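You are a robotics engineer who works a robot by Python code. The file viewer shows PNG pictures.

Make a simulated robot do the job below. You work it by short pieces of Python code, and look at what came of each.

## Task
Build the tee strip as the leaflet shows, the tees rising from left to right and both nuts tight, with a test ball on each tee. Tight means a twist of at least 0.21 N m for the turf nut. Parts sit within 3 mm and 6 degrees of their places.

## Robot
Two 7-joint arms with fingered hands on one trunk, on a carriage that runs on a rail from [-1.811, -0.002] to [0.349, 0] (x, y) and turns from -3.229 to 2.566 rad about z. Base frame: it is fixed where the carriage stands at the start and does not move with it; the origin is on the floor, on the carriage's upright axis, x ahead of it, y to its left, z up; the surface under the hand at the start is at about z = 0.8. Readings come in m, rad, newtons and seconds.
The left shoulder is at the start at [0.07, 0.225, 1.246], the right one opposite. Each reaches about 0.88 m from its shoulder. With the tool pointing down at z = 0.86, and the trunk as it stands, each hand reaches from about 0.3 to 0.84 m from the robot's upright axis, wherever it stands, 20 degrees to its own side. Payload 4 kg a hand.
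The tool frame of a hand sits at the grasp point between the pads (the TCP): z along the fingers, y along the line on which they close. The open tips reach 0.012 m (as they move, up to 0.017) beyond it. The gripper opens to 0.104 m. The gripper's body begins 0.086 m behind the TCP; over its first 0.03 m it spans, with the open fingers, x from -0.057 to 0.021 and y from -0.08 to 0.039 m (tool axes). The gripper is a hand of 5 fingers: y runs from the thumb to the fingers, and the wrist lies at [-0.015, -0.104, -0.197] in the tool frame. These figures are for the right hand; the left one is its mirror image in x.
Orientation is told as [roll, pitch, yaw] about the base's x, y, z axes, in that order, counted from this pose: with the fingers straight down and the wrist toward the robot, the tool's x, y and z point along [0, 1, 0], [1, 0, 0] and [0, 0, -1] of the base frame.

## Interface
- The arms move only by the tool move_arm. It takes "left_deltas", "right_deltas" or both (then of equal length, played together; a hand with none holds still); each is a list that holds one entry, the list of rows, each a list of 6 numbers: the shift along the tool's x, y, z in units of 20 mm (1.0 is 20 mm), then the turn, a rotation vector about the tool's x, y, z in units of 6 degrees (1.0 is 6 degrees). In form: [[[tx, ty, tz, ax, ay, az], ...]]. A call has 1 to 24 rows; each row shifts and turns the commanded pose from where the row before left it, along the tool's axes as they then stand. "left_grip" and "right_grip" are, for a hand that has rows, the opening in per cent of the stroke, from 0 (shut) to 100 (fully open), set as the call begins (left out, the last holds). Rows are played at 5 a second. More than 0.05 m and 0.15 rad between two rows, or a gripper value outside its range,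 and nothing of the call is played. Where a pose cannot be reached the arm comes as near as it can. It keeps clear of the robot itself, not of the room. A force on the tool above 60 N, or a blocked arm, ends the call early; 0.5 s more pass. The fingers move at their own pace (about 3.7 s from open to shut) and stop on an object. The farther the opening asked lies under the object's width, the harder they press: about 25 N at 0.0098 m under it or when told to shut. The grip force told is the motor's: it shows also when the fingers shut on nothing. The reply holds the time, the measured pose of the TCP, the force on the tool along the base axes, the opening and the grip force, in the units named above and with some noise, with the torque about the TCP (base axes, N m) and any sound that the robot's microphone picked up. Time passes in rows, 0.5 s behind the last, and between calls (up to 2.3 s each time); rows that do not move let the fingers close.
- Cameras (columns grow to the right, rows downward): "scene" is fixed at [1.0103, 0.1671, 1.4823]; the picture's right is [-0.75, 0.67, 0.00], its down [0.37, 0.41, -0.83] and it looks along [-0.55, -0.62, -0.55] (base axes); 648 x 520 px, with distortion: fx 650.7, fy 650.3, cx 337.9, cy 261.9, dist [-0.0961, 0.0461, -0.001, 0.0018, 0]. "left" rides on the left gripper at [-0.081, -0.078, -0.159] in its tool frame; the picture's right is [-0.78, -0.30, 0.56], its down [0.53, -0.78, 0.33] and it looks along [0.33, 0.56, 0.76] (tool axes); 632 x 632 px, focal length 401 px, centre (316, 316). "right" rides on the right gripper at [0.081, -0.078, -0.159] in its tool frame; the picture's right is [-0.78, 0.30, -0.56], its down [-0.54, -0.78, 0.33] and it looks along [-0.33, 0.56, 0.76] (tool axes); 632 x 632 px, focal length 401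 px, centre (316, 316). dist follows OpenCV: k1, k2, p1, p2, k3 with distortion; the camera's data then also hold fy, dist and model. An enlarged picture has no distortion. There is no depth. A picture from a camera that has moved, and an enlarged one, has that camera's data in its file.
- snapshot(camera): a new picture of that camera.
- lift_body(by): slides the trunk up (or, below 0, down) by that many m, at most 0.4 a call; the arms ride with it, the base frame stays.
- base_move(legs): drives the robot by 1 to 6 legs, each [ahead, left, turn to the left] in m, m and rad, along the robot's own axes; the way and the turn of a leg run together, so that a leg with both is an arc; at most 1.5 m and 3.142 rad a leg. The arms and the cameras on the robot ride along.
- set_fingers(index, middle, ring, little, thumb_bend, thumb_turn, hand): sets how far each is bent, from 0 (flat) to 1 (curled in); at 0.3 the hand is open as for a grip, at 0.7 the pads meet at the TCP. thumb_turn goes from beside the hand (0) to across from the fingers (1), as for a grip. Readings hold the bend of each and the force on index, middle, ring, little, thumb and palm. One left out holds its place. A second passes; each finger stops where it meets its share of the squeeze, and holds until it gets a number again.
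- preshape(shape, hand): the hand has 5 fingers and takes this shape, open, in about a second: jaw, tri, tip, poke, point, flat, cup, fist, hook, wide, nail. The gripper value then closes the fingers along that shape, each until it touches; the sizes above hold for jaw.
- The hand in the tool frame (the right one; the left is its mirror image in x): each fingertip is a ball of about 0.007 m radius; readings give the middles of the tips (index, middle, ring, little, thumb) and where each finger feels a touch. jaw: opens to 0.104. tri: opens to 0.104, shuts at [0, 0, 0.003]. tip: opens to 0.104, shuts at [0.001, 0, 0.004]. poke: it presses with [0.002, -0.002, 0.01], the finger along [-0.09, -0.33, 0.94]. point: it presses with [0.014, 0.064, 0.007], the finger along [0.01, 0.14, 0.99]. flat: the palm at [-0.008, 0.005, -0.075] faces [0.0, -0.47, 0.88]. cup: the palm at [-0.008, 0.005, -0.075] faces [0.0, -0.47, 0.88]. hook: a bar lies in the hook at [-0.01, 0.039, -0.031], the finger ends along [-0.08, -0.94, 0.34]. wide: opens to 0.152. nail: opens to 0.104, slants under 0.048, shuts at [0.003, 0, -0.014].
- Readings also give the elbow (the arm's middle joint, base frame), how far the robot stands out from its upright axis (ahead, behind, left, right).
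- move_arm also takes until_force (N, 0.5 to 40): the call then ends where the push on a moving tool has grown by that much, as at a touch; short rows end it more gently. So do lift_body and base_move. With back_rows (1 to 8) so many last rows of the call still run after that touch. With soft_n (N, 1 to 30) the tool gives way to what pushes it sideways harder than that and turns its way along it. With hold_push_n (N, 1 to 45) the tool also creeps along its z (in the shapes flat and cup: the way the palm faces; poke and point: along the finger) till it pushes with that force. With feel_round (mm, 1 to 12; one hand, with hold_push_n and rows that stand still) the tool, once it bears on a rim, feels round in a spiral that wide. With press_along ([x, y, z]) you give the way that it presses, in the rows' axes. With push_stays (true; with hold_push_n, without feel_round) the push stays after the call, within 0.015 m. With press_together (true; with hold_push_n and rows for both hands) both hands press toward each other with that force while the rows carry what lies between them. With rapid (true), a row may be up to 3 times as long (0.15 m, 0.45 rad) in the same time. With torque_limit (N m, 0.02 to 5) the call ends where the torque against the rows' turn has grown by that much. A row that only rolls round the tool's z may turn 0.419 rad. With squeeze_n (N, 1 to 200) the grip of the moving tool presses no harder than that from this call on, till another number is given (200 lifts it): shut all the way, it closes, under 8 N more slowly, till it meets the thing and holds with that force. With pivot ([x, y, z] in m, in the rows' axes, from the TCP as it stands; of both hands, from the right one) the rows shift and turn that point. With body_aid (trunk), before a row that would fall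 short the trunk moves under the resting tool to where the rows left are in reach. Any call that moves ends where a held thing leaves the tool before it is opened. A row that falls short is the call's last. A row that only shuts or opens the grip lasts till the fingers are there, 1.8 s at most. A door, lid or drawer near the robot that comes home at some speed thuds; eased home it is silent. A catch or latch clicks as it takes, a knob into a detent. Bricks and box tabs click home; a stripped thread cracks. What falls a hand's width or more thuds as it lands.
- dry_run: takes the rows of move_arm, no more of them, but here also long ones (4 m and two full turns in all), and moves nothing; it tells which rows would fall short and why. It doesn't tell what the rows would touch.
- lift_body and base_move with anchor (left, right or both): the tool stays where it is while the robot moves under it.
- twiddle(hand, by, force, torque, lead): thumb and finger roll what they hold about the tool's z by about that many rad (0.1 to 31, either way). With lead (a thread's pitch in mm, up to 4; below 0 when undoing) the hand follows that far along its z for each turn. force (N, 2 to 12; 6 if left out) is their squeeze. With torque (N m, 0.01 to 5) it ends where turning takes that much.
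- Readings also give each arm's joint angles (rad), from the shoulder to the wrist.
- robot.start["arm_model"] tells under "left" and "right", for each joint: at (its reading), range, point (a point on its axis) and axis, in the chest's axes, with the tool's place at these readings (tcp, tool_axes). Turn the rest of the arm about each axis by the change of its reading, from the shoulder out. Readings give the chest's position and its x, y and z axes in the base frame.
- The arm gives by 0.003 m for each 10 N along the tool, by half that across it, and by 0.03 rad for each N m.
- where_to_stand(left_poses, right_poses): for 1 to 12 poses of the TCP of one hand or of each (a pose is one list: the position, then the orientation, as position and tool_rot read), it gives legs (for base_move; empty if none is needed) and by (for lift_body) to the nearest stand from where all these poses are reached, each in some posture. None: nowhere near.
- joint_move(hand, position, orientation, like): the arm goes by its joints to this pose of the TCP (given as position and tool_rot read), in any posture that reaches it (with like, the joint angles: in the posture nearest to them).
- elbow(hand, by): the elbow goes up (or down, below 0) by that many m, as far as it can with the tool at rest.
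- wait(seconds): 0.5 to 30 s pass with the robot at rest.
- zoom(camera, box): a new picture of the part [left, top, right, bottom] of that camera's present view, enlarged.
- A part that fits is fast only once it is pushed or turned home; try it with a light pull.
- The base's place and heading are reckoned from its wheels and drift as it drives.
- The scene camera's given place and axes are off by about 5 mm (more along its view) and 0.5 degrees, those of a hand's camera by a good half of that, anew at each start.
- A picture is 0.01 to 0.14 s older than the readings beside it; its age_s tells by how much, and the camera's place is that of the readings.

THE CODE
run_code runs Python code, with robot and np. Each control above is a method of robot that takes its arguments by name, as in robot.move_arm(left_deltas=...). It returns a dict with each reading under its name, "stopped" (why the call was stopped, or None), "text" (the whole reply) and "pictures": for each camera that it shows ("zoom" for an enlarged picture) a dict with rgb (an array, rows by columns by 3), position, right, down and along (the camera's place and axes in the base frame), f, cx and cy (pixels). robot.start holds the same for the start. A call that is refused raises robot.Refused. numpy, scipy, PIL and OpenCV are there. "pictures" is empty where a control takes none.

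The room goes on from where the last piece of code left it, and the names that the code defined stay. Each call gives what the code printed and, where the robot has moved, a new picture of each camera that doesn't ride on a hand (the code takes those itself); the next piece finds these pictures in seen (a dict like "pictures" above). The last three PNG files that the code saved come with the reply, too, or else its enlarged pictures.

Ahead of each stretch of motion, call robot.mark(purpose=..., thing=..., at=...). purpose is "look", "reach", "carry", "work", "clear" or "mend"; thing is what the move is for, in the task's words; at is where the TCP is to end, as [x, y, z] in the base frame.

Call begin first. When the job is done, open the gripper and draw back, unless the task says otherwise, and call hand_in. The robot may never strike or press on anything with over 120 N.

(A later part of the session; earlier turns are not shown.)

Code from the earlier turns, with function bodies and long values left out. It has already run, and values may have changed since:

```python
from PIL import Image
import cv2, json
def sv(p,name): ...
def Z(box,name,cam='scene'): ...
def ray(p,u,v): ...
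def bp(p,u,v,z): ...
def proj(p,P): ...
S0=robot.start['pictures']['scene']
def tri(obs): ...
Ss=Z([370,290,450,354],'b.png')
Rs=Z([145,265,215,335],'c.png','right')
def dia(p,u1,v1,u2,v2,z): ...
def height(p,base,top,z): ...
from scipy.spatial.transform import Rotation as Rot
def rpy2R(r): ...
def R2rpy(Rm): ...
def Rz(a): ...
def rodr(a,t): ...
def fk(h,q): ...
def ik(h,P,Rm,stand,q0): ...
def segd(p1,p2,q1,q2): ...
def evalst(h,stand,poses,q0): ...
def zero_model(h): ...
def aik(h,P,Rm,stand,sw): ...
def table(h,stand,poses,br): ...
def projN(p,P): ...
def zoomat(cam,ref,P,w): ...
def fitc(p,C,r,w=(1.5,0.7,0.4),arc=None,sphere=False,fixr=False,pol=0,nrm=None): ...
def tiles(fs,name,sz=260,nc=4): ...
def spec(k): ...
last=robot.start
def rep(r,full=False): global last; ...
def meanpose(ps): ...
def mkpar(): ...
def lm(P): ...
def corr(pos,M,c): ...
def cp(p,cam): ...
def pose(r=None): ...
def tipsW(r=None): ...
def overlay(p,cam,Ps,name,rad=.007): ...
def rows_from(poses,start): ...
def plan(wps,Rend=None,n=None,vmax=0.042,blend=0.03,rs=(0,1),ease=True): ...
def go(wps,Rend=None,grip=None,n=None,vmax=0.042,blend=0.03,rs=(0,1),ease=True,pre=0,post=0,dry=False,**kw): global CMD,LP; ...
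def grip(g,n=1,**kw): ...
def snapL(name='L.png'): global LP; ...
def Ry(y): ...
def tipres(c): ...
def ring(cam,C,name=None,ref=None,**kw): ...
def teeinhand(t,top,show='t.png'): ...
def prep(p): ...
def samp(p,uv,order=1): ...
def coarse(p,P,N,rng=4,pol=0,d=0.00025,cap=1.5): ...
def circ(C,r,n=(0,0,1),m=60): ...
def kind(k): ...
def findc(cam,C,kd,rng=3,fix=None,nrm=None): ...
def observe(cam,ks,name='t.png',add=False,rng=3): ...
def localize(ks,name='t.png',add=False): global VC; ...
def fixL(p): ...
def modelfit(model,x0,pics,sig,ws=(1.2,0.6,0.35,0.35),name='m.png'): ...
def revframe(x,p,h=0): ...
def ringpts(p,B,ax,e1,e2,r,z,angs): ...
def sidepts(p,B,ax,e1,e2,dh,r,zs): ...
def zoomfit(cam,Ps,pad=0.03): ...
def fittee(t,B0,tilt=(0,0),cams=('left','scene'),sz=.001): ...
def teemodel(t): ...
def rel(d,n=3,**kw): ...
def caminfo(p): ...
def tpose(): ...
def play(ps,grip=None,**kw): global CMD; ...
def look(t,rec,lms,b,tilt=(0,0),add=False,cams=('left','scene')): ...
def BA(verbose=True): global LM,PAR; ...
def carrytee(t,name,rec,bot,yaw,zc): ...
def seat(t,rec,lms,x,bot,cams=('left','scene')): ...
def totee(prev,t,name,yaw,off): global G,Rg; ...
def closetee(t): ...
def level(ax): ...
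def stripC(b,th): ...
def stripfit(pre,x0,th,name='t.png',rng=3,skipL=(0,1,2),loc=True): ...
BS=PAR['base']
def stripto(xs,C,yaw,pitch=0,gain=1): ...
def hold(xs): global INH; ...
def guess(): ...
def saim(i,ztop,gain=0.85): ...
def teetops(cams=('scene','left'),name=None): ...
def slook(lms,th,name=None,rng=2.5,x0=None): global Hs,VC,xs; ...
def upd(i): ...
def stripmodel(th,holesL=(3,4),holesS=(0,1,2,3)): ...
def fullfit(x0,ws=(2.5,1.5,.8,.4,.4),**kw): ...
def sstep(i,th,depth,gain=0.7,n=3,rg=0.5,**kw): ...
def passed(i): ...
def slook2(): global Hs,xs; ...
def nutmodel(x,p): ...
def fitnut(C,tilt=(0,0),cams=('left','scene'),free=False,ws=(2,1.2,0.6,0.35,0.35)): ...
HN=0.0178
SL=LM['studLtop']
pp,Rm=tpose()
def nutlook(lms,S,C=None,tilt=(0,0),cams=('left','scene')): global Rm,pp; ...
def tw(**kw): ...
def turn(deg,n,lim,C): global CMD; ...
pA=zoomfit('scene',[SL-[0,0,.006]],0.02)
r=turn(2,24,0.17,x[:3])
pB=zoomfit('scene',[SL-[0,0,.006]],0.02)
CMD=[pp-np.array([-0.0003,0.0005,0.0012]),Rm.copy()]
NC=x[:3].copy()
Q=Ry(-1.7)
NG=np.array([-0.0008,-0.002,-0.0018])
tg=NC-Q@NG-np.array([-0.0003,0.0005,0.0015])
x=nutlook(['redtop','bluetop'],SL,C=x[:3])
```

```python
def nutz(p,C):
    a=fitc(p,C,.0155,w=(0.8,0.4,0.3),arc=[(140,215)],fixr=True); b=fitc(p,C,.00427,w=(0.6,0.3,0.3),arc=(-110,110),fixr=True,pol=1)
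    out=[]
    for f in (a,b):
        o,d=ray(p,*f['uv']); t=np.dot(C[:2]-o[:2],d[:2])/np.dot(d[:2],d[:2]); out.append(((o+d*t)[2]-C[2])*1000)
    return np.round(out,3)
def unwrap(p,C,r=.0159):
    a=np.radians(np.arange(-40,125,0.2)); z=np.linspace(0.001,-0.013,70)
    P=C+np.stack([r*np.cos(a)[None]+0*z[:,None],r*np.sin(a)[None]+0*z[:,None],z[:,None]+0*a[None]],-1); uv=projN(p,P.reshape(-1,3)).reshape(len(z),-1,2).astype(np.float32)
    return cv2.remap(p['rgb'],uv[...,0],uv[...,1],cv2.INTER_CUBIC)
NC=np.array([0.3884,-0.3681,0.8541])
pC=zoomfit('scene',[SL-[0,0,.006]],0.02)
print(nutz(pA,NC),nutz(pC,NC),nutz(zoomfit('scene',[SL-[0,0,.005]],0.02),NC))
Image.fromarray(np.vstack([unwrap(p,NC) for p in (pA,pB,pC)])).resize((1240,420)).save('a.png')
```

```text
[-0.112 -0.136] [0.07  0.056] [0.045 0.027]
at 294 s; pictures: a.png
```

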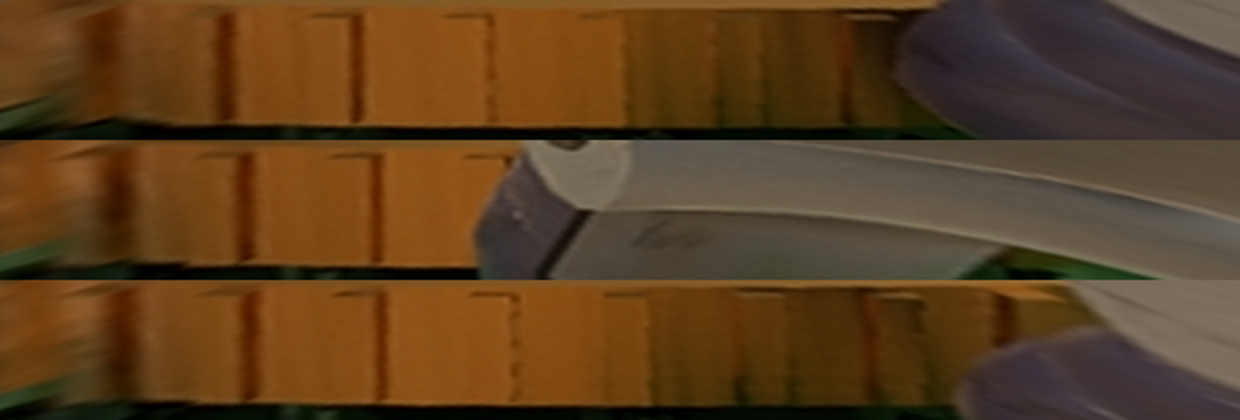

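```python
play([(CMD[0]+Rm@[0.0021,0.0002,0.001],None)]*7,grip=0,squeeze_n=22); print(last['left_fingertips'][0],last['left_fingertips'][4],last.get('left_touch'))
def tq(r,C):
    F=np.array(r['left_ft_force']);return r['left_ft_torque'][2]+np.cross(tpose()[0]-C,F)[2]
x=nutlook(['redtop','bluetop'],SL,C=x[:3]); print('torque on axis',tq(last,NC))
U=[unwrap(pC,NC),unwrap(zoomfit('scene',[SL-[0,0,.006]],0.02),NC)]
for k in range(2):
    r=turn(3,3,None,NC); x=nutlook(['redtop','bluetop'],SL,C=x[:3]); t=tq(r,NC); print('torque on axis',t)
    U.append(unwrap(zoomfit('scene',[SL-[0,0,.006]],0.02),NC))
    if t>0.27: break
Image.fromarray(np.vstack(U)).resize((1240,140*len(U))).save('a.png')
```

```text
time 295.7 | stopped None | position [0.3899, -0.371, 0.8501] | tool_rot [0.001, 0.0, -1.706] | ft_force [1.3, 0.9, -0.6] | ft_torque [0.01, 0.01, 0.0] | width 0.0275 | grip_force 13.8 | finger forces [10.4, 0.0, 0.0, 0.0, 10.8, 0.1] | joint angles [-0.08, 0.846, -0.688, 2.002, 0.113, -0.848, 0.791]
  rows 7 err mm [-1.2  0.2  0.5] rot mrad [-0.1 -1.  -6. ]
[0.0002, 0.0178, 0.0039] [0.0, -0.0232, 0.0028] [[-0.0012, 0.0145, 0.004], None, None, None, [-0.001, -0.0168, 0.0043]]
redtop [-0.3 -0.1] 13.99 0.06 ok; bluetop [0.2 0. ] 13.81 0.01 ok; 
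localized on 2 res [0.03 0.03] tcp true-read mm [-0.3  0.6  1.3] rot [ 0.8 -4.7  1.4]
true-CMD [-1.6  0.8  1.8]
nut top [ 0.3884 -0.3682  0.854 ] tilt deg [0.01 0.26] [] res 0.07 in tool [-0.0014 -0.002  -0.0026]
nut top - stud top mm [ 0.56  0.27 -0.78]
torque on axis 0.004031784450010234
time 296.9 | stopped None | position [0.3914, -0.3719, 0.8507] | tool_rot [0.004, -0.002, -1.854] | ft_force [4.6, -3.4, -0.1] | ft_torque [0.01, -0.01, 0.12] | width 0.026 | grip_force 22.3 | finger forces [18.9, 0.0, 0.1, 0.0, 16.1, 0.0] | joint angles [-0.026, 0.916, -0.749, 1.983, 0.222, -0.744, 0.665]
turned deg 8.5 [-0.0008, 0.0186, 0.0042] [-0.0005, -0.0217, 0.0031] [[-0.0021, 0.0145, 0.0039], None, None, None, [-0.0023, -0.016, 0.0032]] []
redtop [ 0.  -0.8] 13.81 0.02 ok; bluetop [ 0.5 -0.8] 13.81 0.01 ok; 
localized on 2 res [0.03 0.04] tcp true-read mm [-0.3  1.3  0.4] rot [-0.1 -1.4  1.8]
true-CMD [0.3 0.8 1.5]
nut top [ 0.3883 -0.368   0.8539] tilt deg [ 0.02 -0.04] [] res 0.05 in tool [-0.0034 -0.0016 -0.0028]
nut top - stud top mm [ 0.43  0.38 -0.9 ]
torque on axis 0.12203023194518205
time 298.0 | stopped None | position [0.3884, -0.3714, 0.8503] | tool_rot [0.003, 0.001, -2.016] | ft_force [2.2, -2.9, 0.0] | ft_torque [-0.01, 0.04, 0.03] | width 0.0244 | grip_force 21.4 | finger forces [18.9, 0.0, 0.0, 0.0, 18.1, 0.0] | joint angles [0.065, 0.977, -0.843, 1.955, 0.374, -0.642, 0.494]
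turned deg 9.3 [-0.0028, 0.0185, 0.0043] [0.0002, -0.0206, 0.0032] [[-0.0029, 0.0138, 0.0043], None, None, None, [-0.0005, -0.0159, 0.0038]] []
redtop [-0.2 -1.9] 13.95 0.02 ok; bluetop [-0.4 -1.9] 13.95 0.01 ok; 
localized on 2 res [0.03 0.02] tcp true-read mm [1.  1.2 1.1] rot [-0.5 -1.8  0.1]
true-CMD [-0.9  1.5  1.8]
nut top [ 0.3884 -0.3681  0.8539] tilt deg [-0.29 -0.03] [] res 0.05 in tool [-0.0019 -0.0015 -0.0026]
nut top - stud top mm [ 0.5   0.36 -0.85]
torque on axis 0.031662383033716254
at 298 s; pictures: scene, m.png, a.png
```

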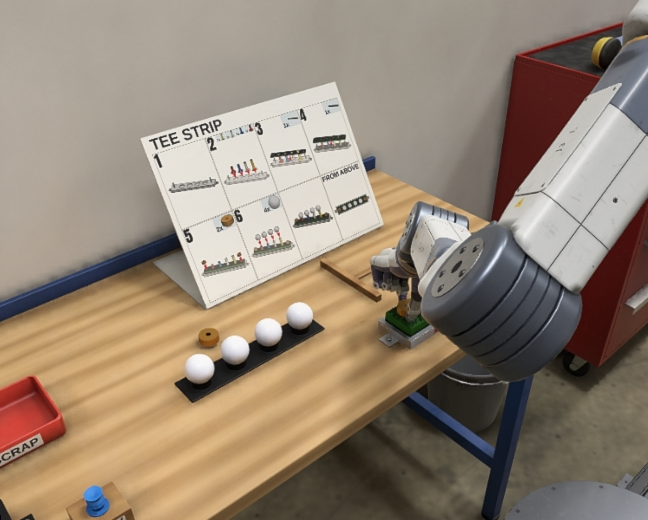

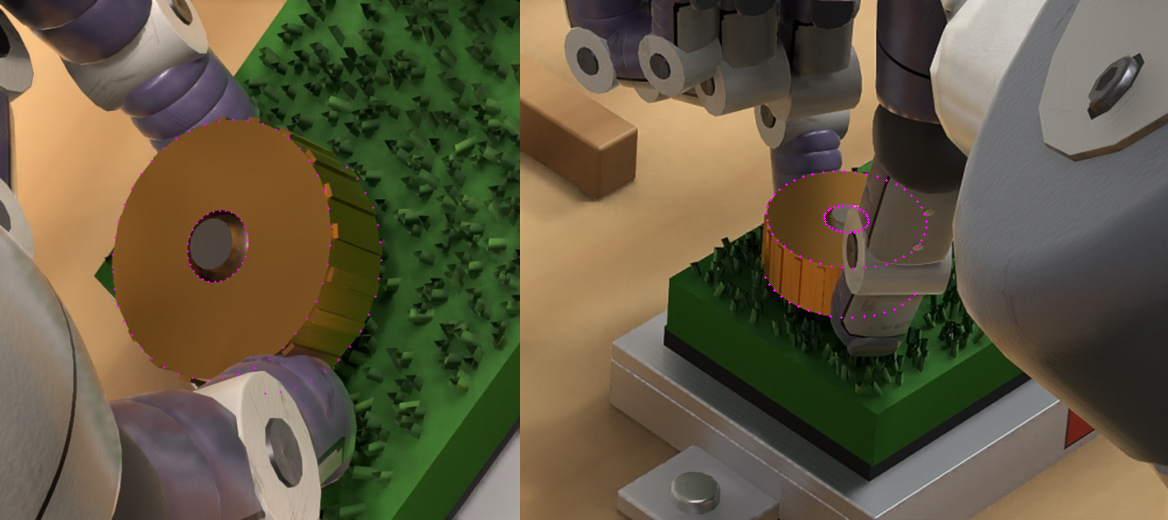

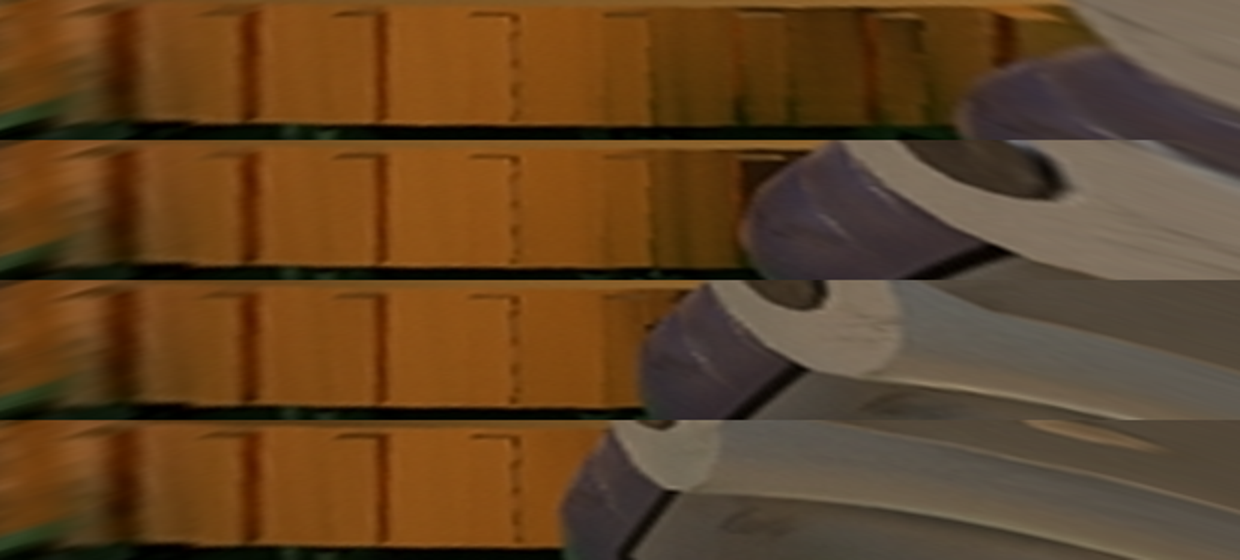

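```python
def unwrapL(C,r=.0159):
    p=zoomfit('left',[C-[0,0,.006]],0.024); v=p['position']-C; a0=np.degrees(np.arctan2(v[1],v[0]))
    a=np.radians(np.arange(30,195,0.2)); z=np.linspace(0.001,-0.013,70)
    P=C+np.stack([r*np.cos(a)[None]+0*z[:,None],r*np.sin(a)[None]+0*z[:,None],z[:,None]+0*a[None]],-1); uv=projN(p,P.reshape(-1,3)).reshape(len(z),-1,2).astype(np.float32)
    return (255*(cv2.remap(p['rgb'],uv[...,0],uv[...,1],cv2.INTER_CUBIC)/255.)**0.7).astype(np.uint8)
U=[unwrapL(x[:3])]
def turn(deg,n,lim,C,**kw):
    global CMD
    pp,Rm=tpose(); pv=Rm.T@(C-pp); pv[2]=0
    y0=last['left_tool_rot'][2]
    if lim is not None: kw['torque_limit']=lim
    r=rep(robot.move_arm(left_deltas=[[[0,0,0,0,0,deg/6]]*n],pivot=pv.tolist(),**kw))
    a=np.radians(deg*n) if not r['stopped'] else y0-r['left_tool_rot'][2]
    Q=CMD[1]@Rz(a); CMD=[CMD[0]+CMD[1]@pv-Q@pv,Q]
    print('turned deg',np.degrees(y0-r['left_tool_rot'][2]).round(1),r['left_fingertips'][0],r['left_fingertips'][4],r.get('left_touch'),r['text'].split('chest axes')[1].split('\n',1)[1:])
    return r
r=turn(1.5,9,0.25,NC,squeeze_n=200)
x=nutlook(['redtop','bluetop'],SL,C=x[:3],cams=('left',)); print('torque on axis',tq(r,NC))
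U.append(unwrapL(x[:3])); Image.fromarray(np.vstack(U)).resize((1240,140*len(U))).save('a.png')
```

```text
time 300.3 | stopped None | position [0.3879, -0.3718, 0.8501] | tool_rot [0.005, -0.001, -2.25] | ft_force [3.5, -1.6, 0.9] | ft_torque [0.0, -0.03, 0.1] | width 0.0229 | grip_force 24.6 | finger forces [22.1, 0.0, 0.1, 0.0, 22.5, 0.0] | joint angles [0.243, 1.045, -1.026, 1.902, 0.658, -0.513, 0.169]
turned deg 13.4 [-0.0006, 0.0184, 0.0041] [-0.0037, -0.0202, 0.0027] [[0.0001, 0.0137, 0.0029], None, None, None, [-0.0036, -0.016, 0.0031]] []
redtop [-0.5 -1. ] 13.9 0.02 ok; bluetop [-0.5 -1. ] 13.89 0.01 ok; 
localized on 2 res [0.02 0.02] tcp true-read mm [1.3 1.2 1. ] rot [-1.1  0.5  0. ]
true-CMD [-0.6  1.3  1.5]
nut top [ 0.3883 -0.3679  0.8541] tilt deg [-0.09 -0.13] [] res 0.04 in tool [-0.0024 -0.0015 -0.0031]
nut top - stud top mm [ 0.47  0.53 -0.69]
torque on axis 0.10737736656037261
at 300 s; pictures: scene, m.png, a.png
```

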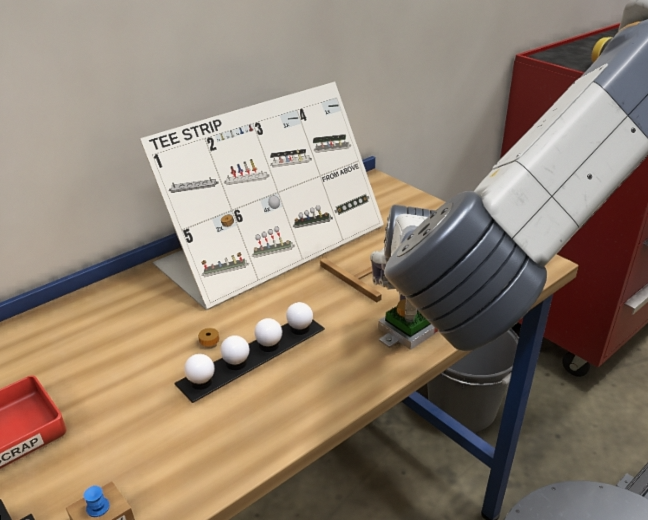

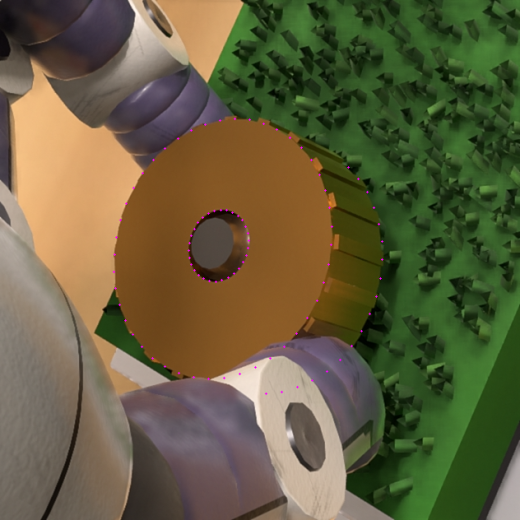

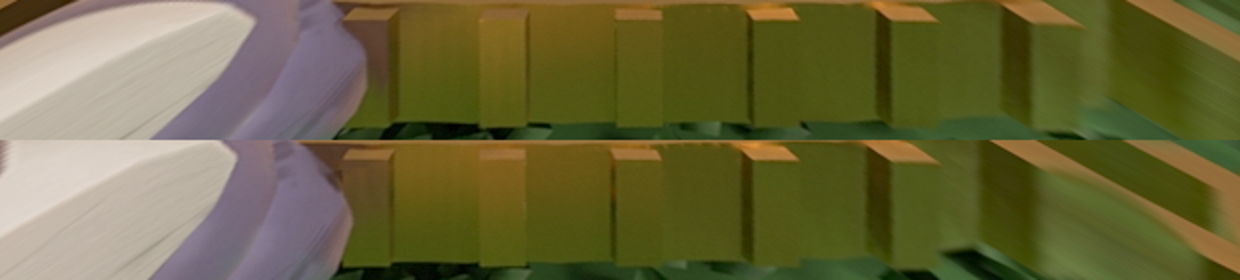

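```python
off=pp-CMD[0]; Q=Ry(-1.3); NG=np.array([-0.0005,-0.0018,-0.0018])
go([NC-Q@NG-np.array([-0.0012,0.001,0.002])],Q,grip=38,n=9,pre=1)
x=nutlook(['redtop','bluetop'],SL,C=x[:3])
U=[unwrap(zoomfit('scene',[SL-[0,0,.006]],0.02),NC)]
assert np.linalg.norm((Rm.T@(x[:3]-pp)-NG))<0.003
r=tw(by=1.6,force=12,lead=1.25,torque=0.27); print(r['text'].split('chest axes')[1])
x=nutlook(['redtop','bluetop'],SL,C=x[:3]); p=zoomfit('scene',[SL-[0,0,.006]],0.02); print(nutz(p,NC))
U.append(unwrap(p,NC)); Image.fromarray(np.vstack(U)).resize((1240,140*len(U))).save('a.png')
```

```text
time 303.6 | stopped None | position [0.3889, -0.3706, 0.8499] | tool_rot [-0.006, 0.001, -1.308] | ft_force [-0.3, -0.3, -0.2] | ft_torque [-0.01, -0.03, 0.0] | width 0.0407 | grip_force 0.1 | finger forces [0.1, 0.0, 0.0, 0.0, 0.0, 0.0] | joint angles [-0.175, 0.649, -0.576, 2.026, -0.129, -1.117, 1.051]
  rows 10 err mm [-1.7  0.1 -0.4] rot mrad [-0.6  6.1 -8. ]
redtop [-0.9  0. ] 14.13 0.05 ok; bluetop [-0.5  0.2] 13.85 0.01 ok; 
localized on 2 res [0.03 0.03] tcp true-read mm [0.3 1.1 2.3] rot [-0.6 -2.3 -1.6]
true-CMD [-1.4  1.2  1.9]
nut top [ 0.3884 -0.3682  0.8543] tilt deg [-0.09  1.08] [] res 0.10 in tool [-0.0004 -0.0015 -0.0021]
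nut top - stud top mm [ 0.57  0.23 -0.52]
time 318.8 | stopped None | position [0.3892, -0.3701, 0.8538] | tool_rot [0.001, -0.003, -1.307] | ft_force [0.7, 0.0, 0.0] | ft_torque [-0.02, -0.02, 0.0] | width 0.0348 | grip_force 0.0 | finger forces [0.1, 0.0, 0.0, 0.0, 0.0, 0.1] | joint angles [-0.173, 0.646, -0.576, 2.033, -0.134, -1.133, 1.047]
{'stopped': None, 'time': 318.8, 'fingers rolled': 1.571, 'strokes': 6}
: [[0.0797, -0.9968, 0.0], [0.9968, 0.0797, 0.0], [0.0, 0.0, 1.0]]
fingers rolled: 1.571
strokes: 6
redtop [-1.2 -0.4] 14.06 0.05 ok; bluetop [-0.6 -0.4] 13.81 0.01 ok; 
localized on 2 res [0.04 0.03] tcp true-read mm [-0.2  0.9  0.8] rot [ 2.7 -1.6  0.7]
true-CMD [-1.6  1.5  4.3]
nut top [ 0.3884 -0.3681  0.8543] tilt deg [-0.01  0.47] [] res 0.08 in tool [-0.0003 -0.0012  0.0004]
nut top - stud top mm [ 0.54  0.32 -0.54]
[0.072 0.041]
at 319 s; pictures: scene, m.png, a.png
```

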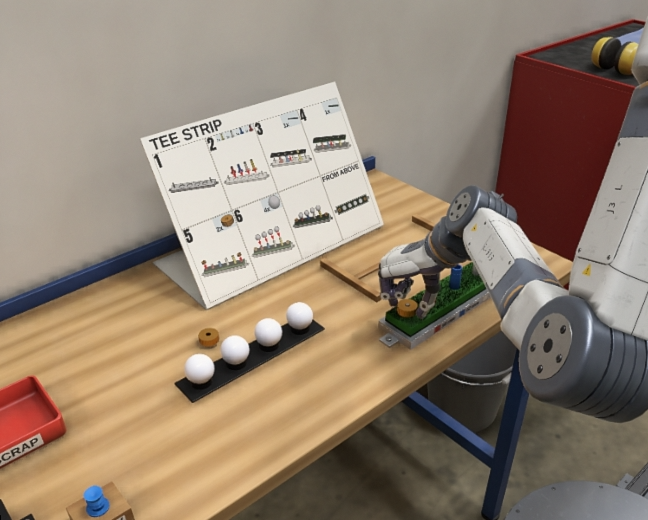

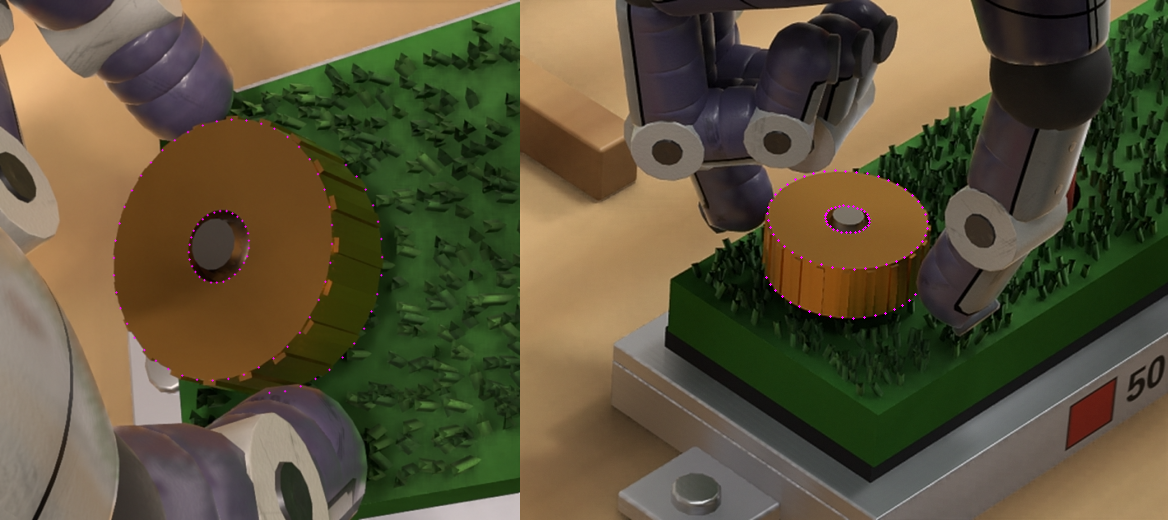

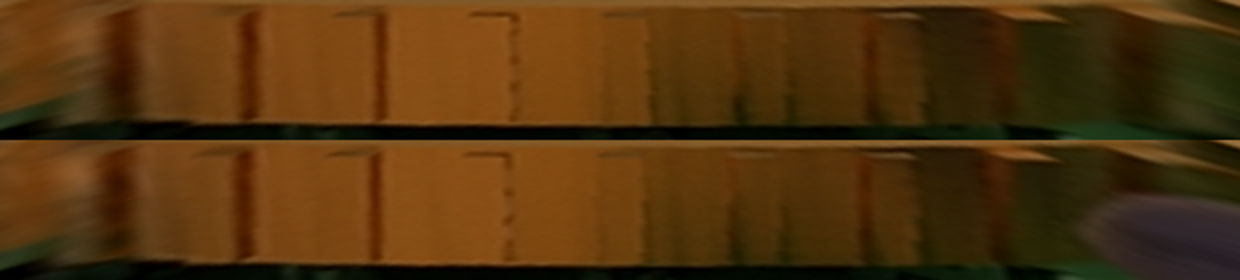

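```python
CMD[0][2]=pp[2]-0.002
play([(CMD[0]+Rm@[0,0.0003,0.0026],None)]*9,grip=0,squeeze_n=200); print(last['left_fingertips'][0],last['left_fingertips'][4],last.get('left_touch'))
x=nutlook(['redtop','bluetop'],SL,C=x[:3]); t0=tq(last,NC); print('base torque',t0)
U=[U[-1]]
r=turn(6,6,float(np.clip(0.28-t0,0.15,0.38)),NC)
x=nutlook(['redtop','bluetop'],SL,C=x[:3]); print('torque on axis',tq(r,NC)); p=zoomfit('scene',[SL-[0,0,.006]],0.02)
U.append(unwrap(p,NC)); Image.fromarray(np.vstack(U)).resize((1240,140*len(U))).save('a.png')
```

```text
time 320.9 | stopped None | position [0.3881, -0.3702, 0.8507] | tool_rot [0.001, -0.002, -1.309] | ft_force [-0.1, 1.3, 0.3] | ft_torque [0.02, -0.03, -0.08] | width 0.0231 | grip_force 25.2 | finger forces [22.1, 0.0, 0.0, 0.1, 23.6, 0.0] | joint angles [-0.162, 0.651, -0.593, 2.021, -0.138, -1.127, 1.061]
  rows 9 err mm [-2.6  0.8  0.7] rot mrad [-1.7 -1.5 -9. ]
[-0.0009, 0.0183, 0.0042] [0.0014, -0.0207, 0.0031] [[0.0008, 0.0151, 0.004], None, None, None, [0.0, -0.0166, 0.003]]
redtop [-0.5 -0.4] 14.17 0.05 ok; bluetop [-0.3 -0.4] 13.89 0.01 ok; 
localized on 2 res [0.02 0.01] tcp true-read mm [0.2 0.6 1. ] rot [ 1.9 -3.6  1.3]
true-CMD [-2.4  1.4  1.6]
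nut top [ 0.3885 -0.3681  0.8541] tilt deg [-0.14  0.67] [] res 0.09 in tool [ 0.0006 -0.0013 -0.0024]
nut top - stud top mm [ 0.62  0.3  -0.72]
base torque -0.08033518085664562
time 323.2 | stopped stopped in row 6 (left hand): the torque grew by the amount asked; the commanded pose is now the measured one | position [0.3896, -0.3708, 0.8497] | tool_rot [0.005, -0.002, -1.91] | ft_force [1.2, -0.5, 1.0] | ft_torque [-0.03, -0.03, 0.37] | width 0.0226 | grip_force 25.0 | finger forces [28.7, 0.0, 0.0, 0.1, 28.4, 0.1] | joint angles [0.0, 0.935, -0.778, 1.976, 0.267, -0.71, 0.613]
turned deg 34.4 [0.0002, 0.0186, 0.0041] [-0.0058, -0.019, 0.0033] [[-0.0008, 0.0163, 0.0042], None, None, None, [-0.0043, -0.0151, 0.0023]] ['stopped in row 6 (left hand): the torque grew by the amount asked; the commanded pose is now the measured one']
redtop [-0.7 -0.7] 13.82 0.02 ok; bluetop [-0.3 -0.5] 13.79 0.01 ok; 
localized on 2 res [0.05 0.05] tcp true-read mm [-0.8  1.6  1.6] rot [ 1.6 -0.8  0.9]
true-CMD [-1.   1.4  1.3]
nut top [ 0.3883 -0.3681  0.8539] tilt deg [-0.03  0.08] [] res 0.07 in tool [-0.0008 -0.0009 -0.0026]
nut top - stud top mm [ 0.46  0.34 -0.88]
torque on axis 0.371127630173433
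at 323 s; pictures: scene, m.png, a.png
```

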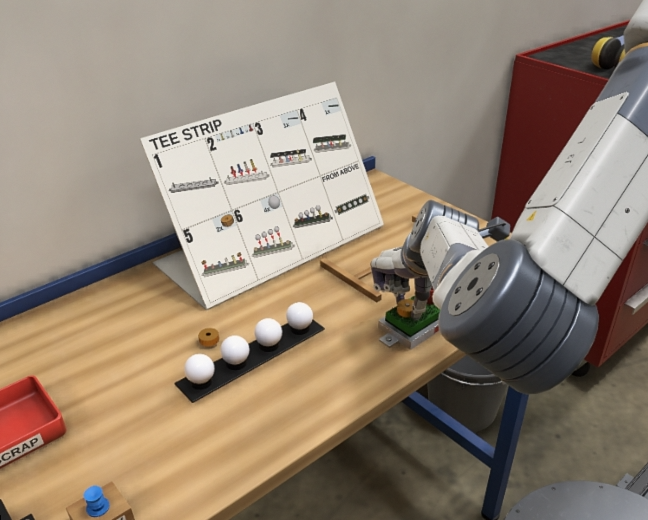

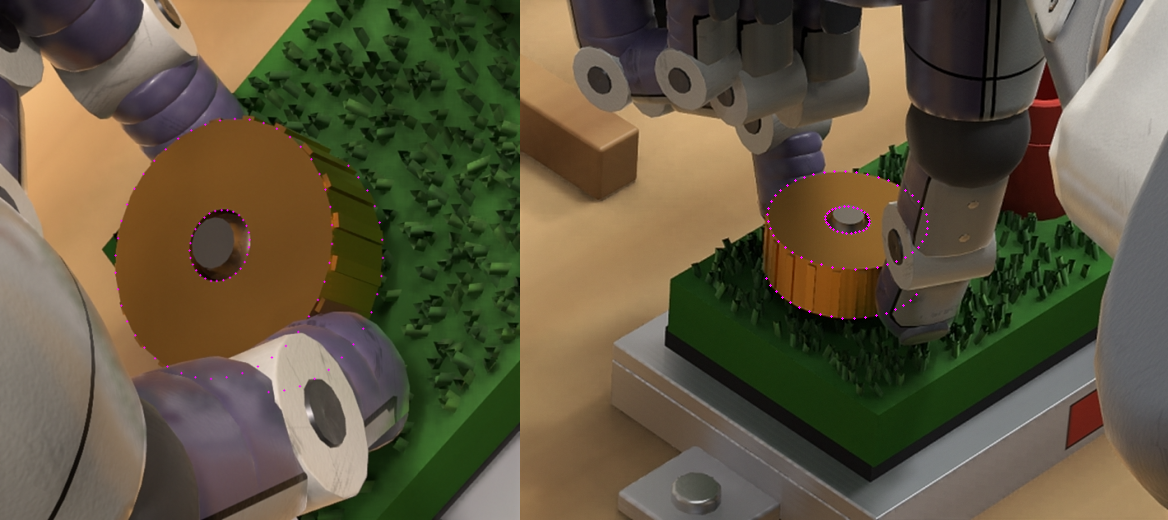

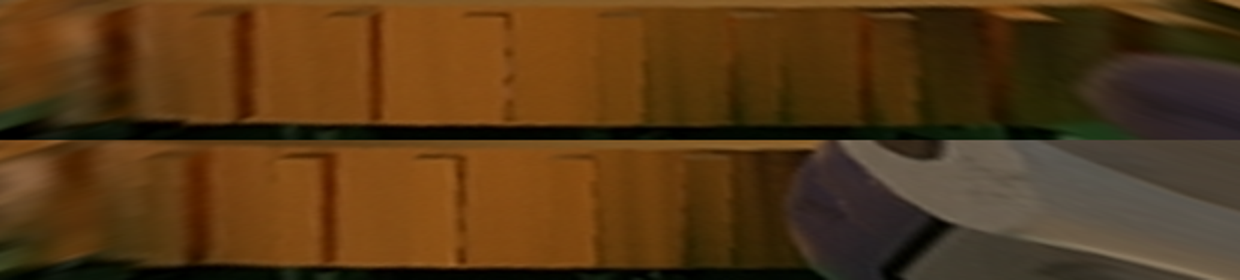

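```python
CMD=[pp-np.array([-0.0008,0.0012,0.0014]),Rm.copy()]
robot.mark(purpose='clear',thing='nut',at=(CMD[0]+[0,0,0.045]).tolist())
grip(42)
Rg=Ry(-0.95); NOFF=np.array([-0.0005,-0.0016,-0.002]); G=LM['nut1']-Rg@NOFF
robot.mark(purpose='reach',thing='nut',at=G.tolist())
go([np.r_[CMD[0][:2],0.895],np.r_[G[:2],0.892],G-np.array([-0.0012,0.0,0.0012])],Rg,blend=0.03,rs=(0.08,0.8))
snapL(); localize(['nut1','ball1','ball2','ball3'],name=None); pp,Rm=tpose(); print('true-CMD',(pp-CMD[0])*1000,'nut in tool',Rm.T@(LM['nut1']-pp),Rot.from_matrix(Rm@CMD[1].T).as_rotvec())
sv(zoomat('scene',S0,G+[0,0,.01],120),'a.png')
```

```text
time 324.7 | stopped None | position [0.39, -0.3708, 0.8502] | tool_rot [0.003, 0.002, -1.923] | ft_force [0.2, -0.1, -0.1] | ft_torque [0.03, -0.02, 0.04] | width 0.043 | grip_force 0.1 | finger forces [0.0, 0.0, 0.0, 0.0, 0.0, 0.0] | joint angles [0.007, 0.941, -0.784, 1.976, 0.279, -0.703, 0.6]
  tips [[-0.0001, 0.0284, 0.0038], [0.0088, -0.0047, -0.0482], [0.0252, -0.0069, -0.0561], [0.037, -0.0087, -0.0627], [0.0, -0.03, 0.0033]]
time 328.2 | stopped None | position [0.6404, -0.5572, 0.8138] | tool_rot [0.002, 0.005, -0.965] | ft_force [0.2, 0.5, -0.2] | ft_torque [-0.01, -0.02, 0.0] | width 0.0426 | grip_force 0.0 | finger forces [0.1, 0.0, 0.0, 0.0, 0.1, 0.1] | joint angles [0.417, 0.653, -0.541, 1.056, 0.305, -0.771, 0.862]
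  rows 15 err mm [-2.8 -1.2  0.1] rot mrad [  5.2   1.2 -15. ]
nut1 [-0.7  0.4] 8.62 0.01 ok; ball1 [-1.   0.2] 42.8 0.04 ok; ball2 [-0.7  0.3] 42.97 0.03 ok; 
localized on 3 res [0.01 0.02 0.01] tcp true-read mm [ 0.6  0.2 -0.1] rot [-0.9  0.5  2.4]
true-CMD [-2.1333 -1.0287  0.0015] nut in tool [ 0.0008 -0.0019 -0.0032] [ 0.0044  0.0017 -0.0126]
at 328 s; pictures: scene, L.png, a.png
```

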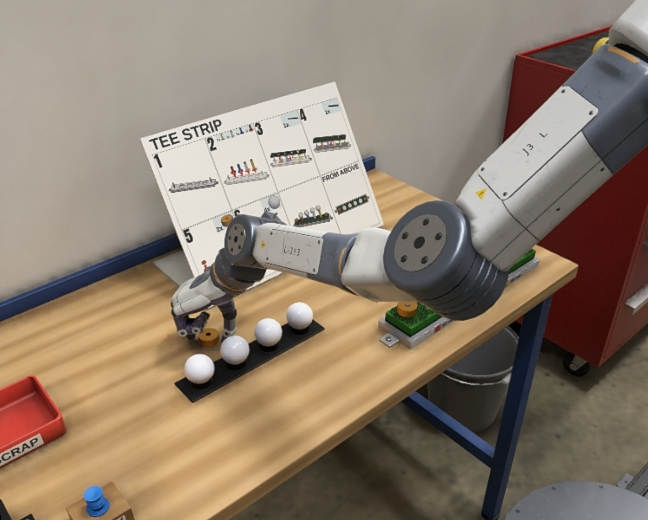

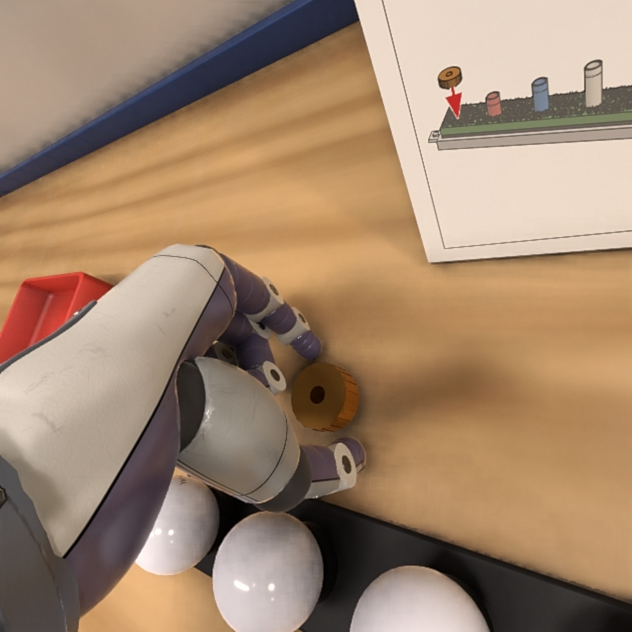

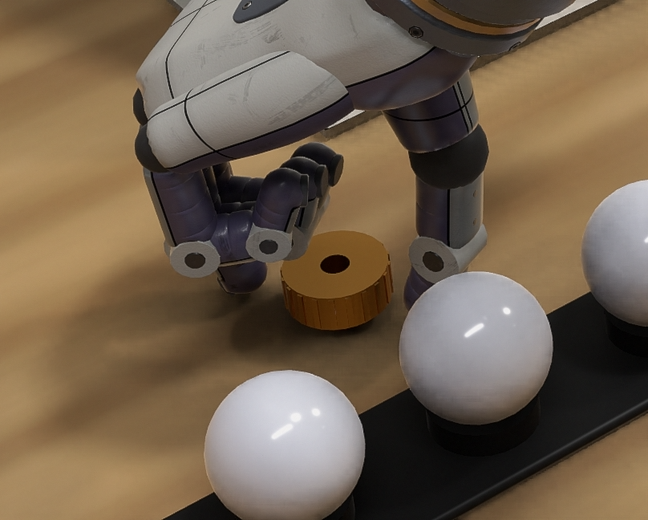

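```python
CMD[1]=Rz(-0.010)@CMD[1]
play([(CMD[0]+Rm@[0.0006,-0.0002,-0.0006],None)]*6,grip=22,squeeze_n=9); print(last['left_fingertips'])
snapL(None); localize(['ball1','ball2','ball3'],name=None); x=fitnut(LM['nut1']); pp,Rm=tpose(); nin=Rm.T@(x[:3]-pp)
a_,b_=cp(Ss,'scene'),cp(Rs,'right'); Rb_=Rz(BS[2]); BC=np.array([BS[0],BS[1],BS[3]])
for n,o in dict(FL=[(a_,331,422),(b_,46,47)],BL=[(a_,68,248),(b_,596,390)],screw=[(a_,150,388),(b_,357,171)],stud=[(a_,302.5,116),(b_,318,269)]).items():
    P,e=tri(o); print(n,Rb_.T@(P-BC),e)
Rp=Ry(-2.30); SR=LM['studRtop']; H=SR+[0,0,HN+0.005]-Rp@nin-np.array([-0.0012,0.001,0.002])
w=[np.r_[CMD[0][:2],0.915],[0.30,-0.44,0.945],np.r_[H[:2]+[-0.004,0],0.945],H]
go(w,Rp,blend=0.045,rs=(0.1,0.8),dry=True); print(np.array([p for p,_ in plan(w,Rp,blend=0.045,rs=(0.1,0.8))]).round(3))
```

```text
time 330.1 | stopped None | position [0.6418, -0.5575, 0.8146] | tool_rot [0.003, 0.005, -0.965] | ft_force [0.6, 0.7, -0.5] | ft_torque [-0.02, -0.01, -0.04] | width 0.0274 | grip_force 3.9 | finger forces [3.6, 0.0, 0.0, 0.0, 3.5, 0.0] | joint angles [0.414, 0.656, -0.541, 1.065, 0.305, -0.775, 0.864]
  rows 6 err mm [-1.7 -2.   0.3] rot mrad [ 5.8  0.4 -5. ]
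[[-0.0003, 0.0212, 0.004], [0.0097, -0.0036, -0.0568], [0.0245, -0.0063, -0.0627], [0.0362, -0.006, -0.0672], [-0.0004, -0.0215, 0.0027]]
ball1 [-0.6  0.8] 42.71 0.04 ok; ball2 [-0.4  0.7] 42.9 0.02 ok; 
localized on 2 res [0.01 0.  ] tcp true-read mm [-0.   1.6 -0.1] rot [-0.6 -2.1  2.2]
nut top [ 0.6408 -0.5556  0.817 ] tilt deg [-0.24  0.4 ] [] res 0.04 in tool [-0.0006 -0.0009 -0.0025]
FL [ 0.1747  0.0358 -0.0002] [0.1, 0.1]
BL [ 0.1748 -0.0358 -0.0007] [0.2, 0.2]
screw [ 0.1869  0.0001 -0.0078] [0.2, 0.2]
stud [ 0.148  -0.      0.0393] [0.1, 0.1]
22 every row is in reach
left fingertips at the last pose, as now bent (base frame): [[0.076, -0.388, 0.87], [0.099, -0.377, 0.93], [0.113, -0.385, 0.937], [0.121, -0.392, 0.942], [0.105, -0.356, 0.871]]
[[ 0.644 -0.555  0.822]
 [ 0.644 -0.555  0.837]
 [ 0.644 -0.555  0.862]
 [ 0.639 -0.554  0.894]
 [ 0.61  -0.544  0.917]
 [ 0.572 -0.531  0.921]
 [ 0.534 -0.519  0.925]
 [ 0.496 -0.506  0.928]
 [ 0.457 -0.493  0.931]
 [ 0.419 -0.48   0.935]
 [ 0.381 -0.467  0.938]
 [ 0.343 -0.454  0.941]
 [ 0.304 -0.441  0.944]
 [ 0.266 -0.429  0.945]
 [ 0.227 -0.416  0.945]
 [ 0.189 -0.403  0.945]
 [ 0.15  -0.391  0.945]
 [ 0.112 -0.378  0.942]
 [ 0.092 -0.371  0.92 ]
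 [ 0.092 -0.371  0.896]
 [ 0.093 -0.371  0.881]
 [ 0.093 -0.371  0.873]]
at 330 s; pictures: scene, m.png
```

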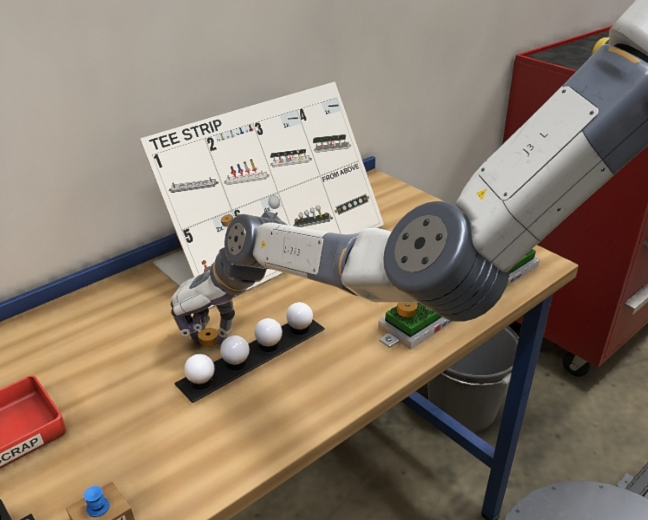

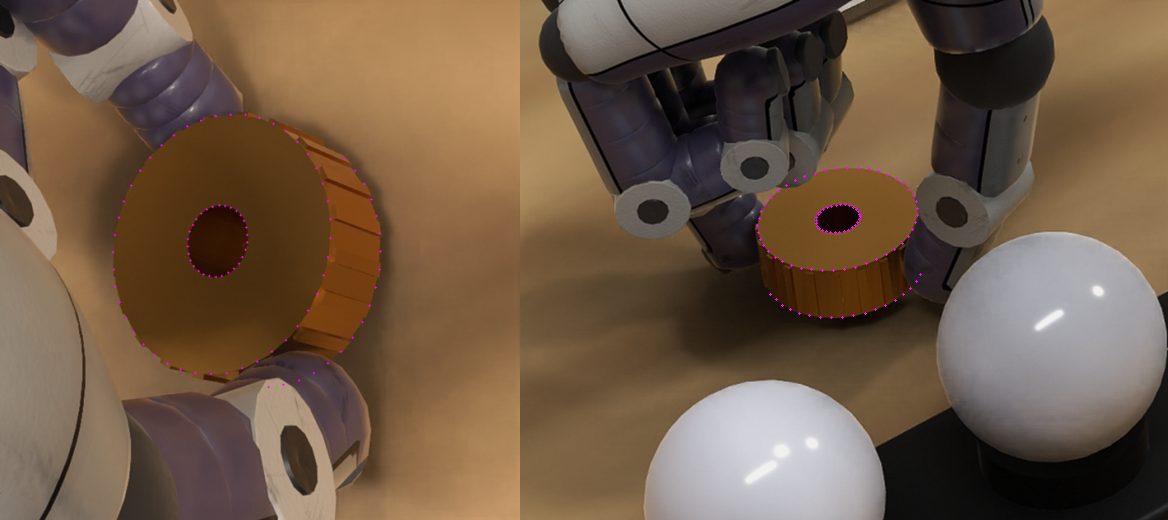

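```python
robot.mark(purpose='carry',thing='nut',at=(H-[0,0,0.018]).tolist())
go(w,Rp,blend=0.045,rs=(0.1,0.8),pre=1)
snapL(); VC=np.zeros(6); pp,Rm=tpose(); print('true-CMD',(pp-CMD[0])*1000, Rm.T@(LM['yeltop']-pp))
sv(zoomat('scene',S0,SR+[0.03,0,.02],120),'a.png')
```

```text
time 335.1 | stopped None | position [0.09, -0.3736, 0.8745] | tool_rot [-0.001, 0.001, -2.301] | ft_force [0.6, -0.2, -0.3] | ft_torque [-0.01, 0.01, -0.03] | width 0.0264 | grip_force 8.9 | finger forces [7.7, 0.1, 0.0, 0.1, 7.6, 0.1] | joint angles [0.332, 0.298, -1.18, 1.827, 0.157, -1.077, 0.45]
  rows 23 err mm [-3.  -2.9  1.4] rot mrad [ 1.4  0.1 -1. ]
true-CMD [-3.0151 -2.3252  1.023 ] [ 0.0393 -0.041  -0.0249]
at 335 s; pictures: scene, L.png, a.png
```

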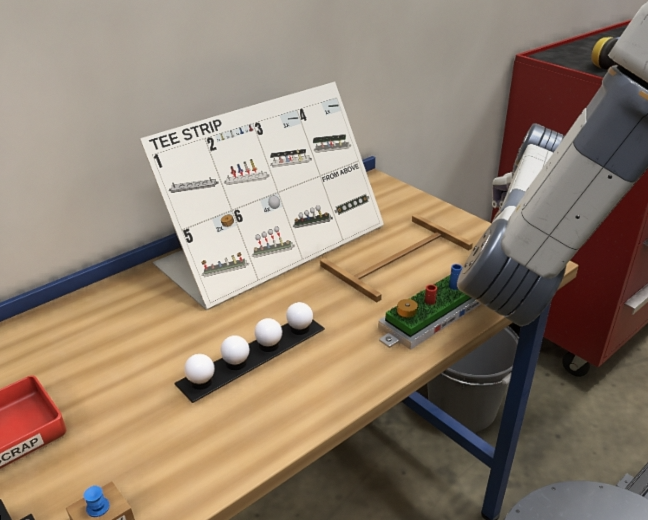

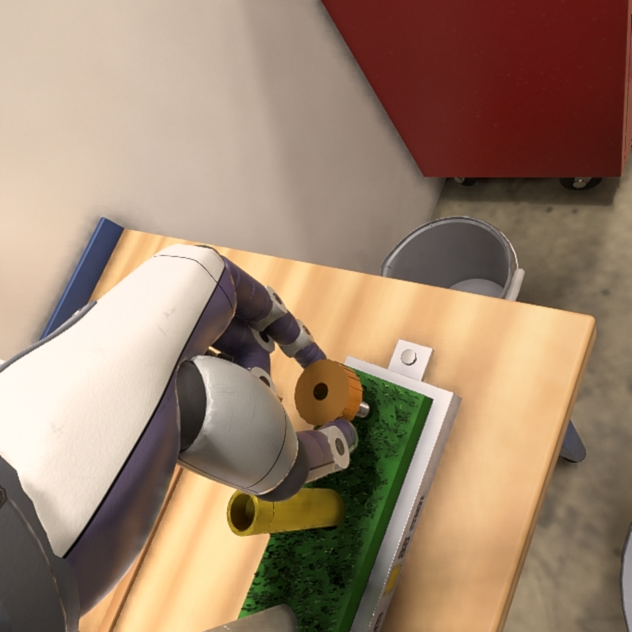

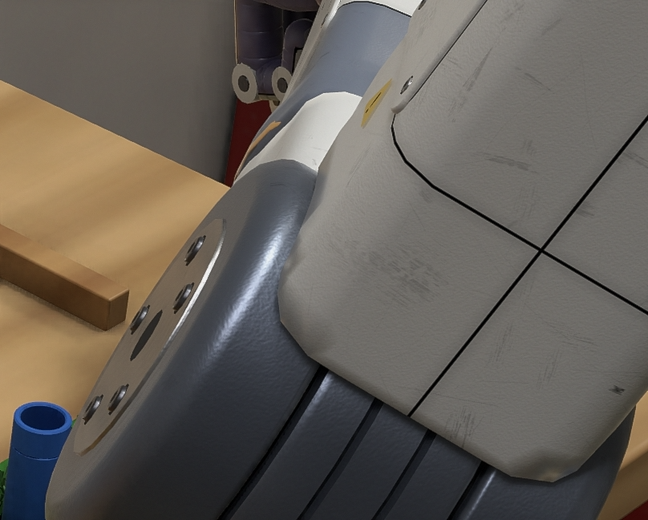

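```python
def locR(name='r.png',stud=True):
    global VC
    VC=np.zeros(6)
    pics=[zoomfit('left',[BC+Rb_@[-.19,-.036,0],BC+Rb_@[-.19,.036,0],BC+Rb_@[-.14,.036,0],SR-[0,0,.015]],0.008),zoomfit('left',[LM['yeltop']],0.014)]
    def m(d,p):
        P=[];N=[];pol=[]
        def seg(a,b,k):
            q=BC+(np.array(a)+np.outer(np.linspace(0,1,k),np.subtract(b,a)))@Rb_.T+d; nn=np.cross(Rb_@np.subtract(b,a),p['position']-q); nn/=np.linalg.norm(nn,axis=1)[:,None]; P.append(q);N.append(nn);pol.extend([0]*k)
        if p is pics[0]:
            seg([-.1748,-.035,0],[-.1748,-.004,0],25);seg([-.1748,.022,0],[-.1748,.035,0],15);seg([-.174,.0358,0],[-.13,.0358,0],30);seg([-.1745,-.0358,0],[-.170,-.0358,0],12)
            if stud:
                B,ax,e1,e2,dh=revframe(np.r_[SR[:2]+d[:2],d[2],0,0],p); a,b=sidepts(p,B,ax,e1,e2,dh,.004,np.linspace(.8375,.842,12));P.append(a);N.append(b);pol+=[0]*24
        else:
            B,ax,e1,e2,dh=revframe(np.r_[LM['yeltop']+d,0,0],p); a,b=ringpts(p,B,ax,e1,e2,.00693,0,np.arange(0,360,15.));P.append(a);N.append(b);pol+=[1]*24
        return np.vstack(P),np.vstack(N),np.array(pol)
    d,res=modelfit(m,np.zeros(3),pics,np.array([.001]*3),ws=(1.8,1,.5,.35),name=name)
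    pos,M=corr(*meanpose([LP]),PAR['left']); VC=np.r_[-M.T@d,0,0,0]; print('world shift',(d*1000).round(2),round(res,2))
locR(); pp,Rm=tpose(); print('true-CMD',(pp-CMD[0])*1000); x=fitnut(pp+Rm@nin,cams=('left',)); print((x[:3]-SR)*1000)
```

```text
world shift [-0.35 -1.54 -0.72] 0.05
true-CMD [-2.6655 -0.7828  1.7454]
nut top [ 0.0903 -0.3701  0.8773] tilt deg [ 0.28 -0.08] [] res 0.05 in tool [-0.0009 -0.001  -0.0025]
[-1.6046 -1.4932 22.5328]
at 335 s; pictures: r.png, m.png
```

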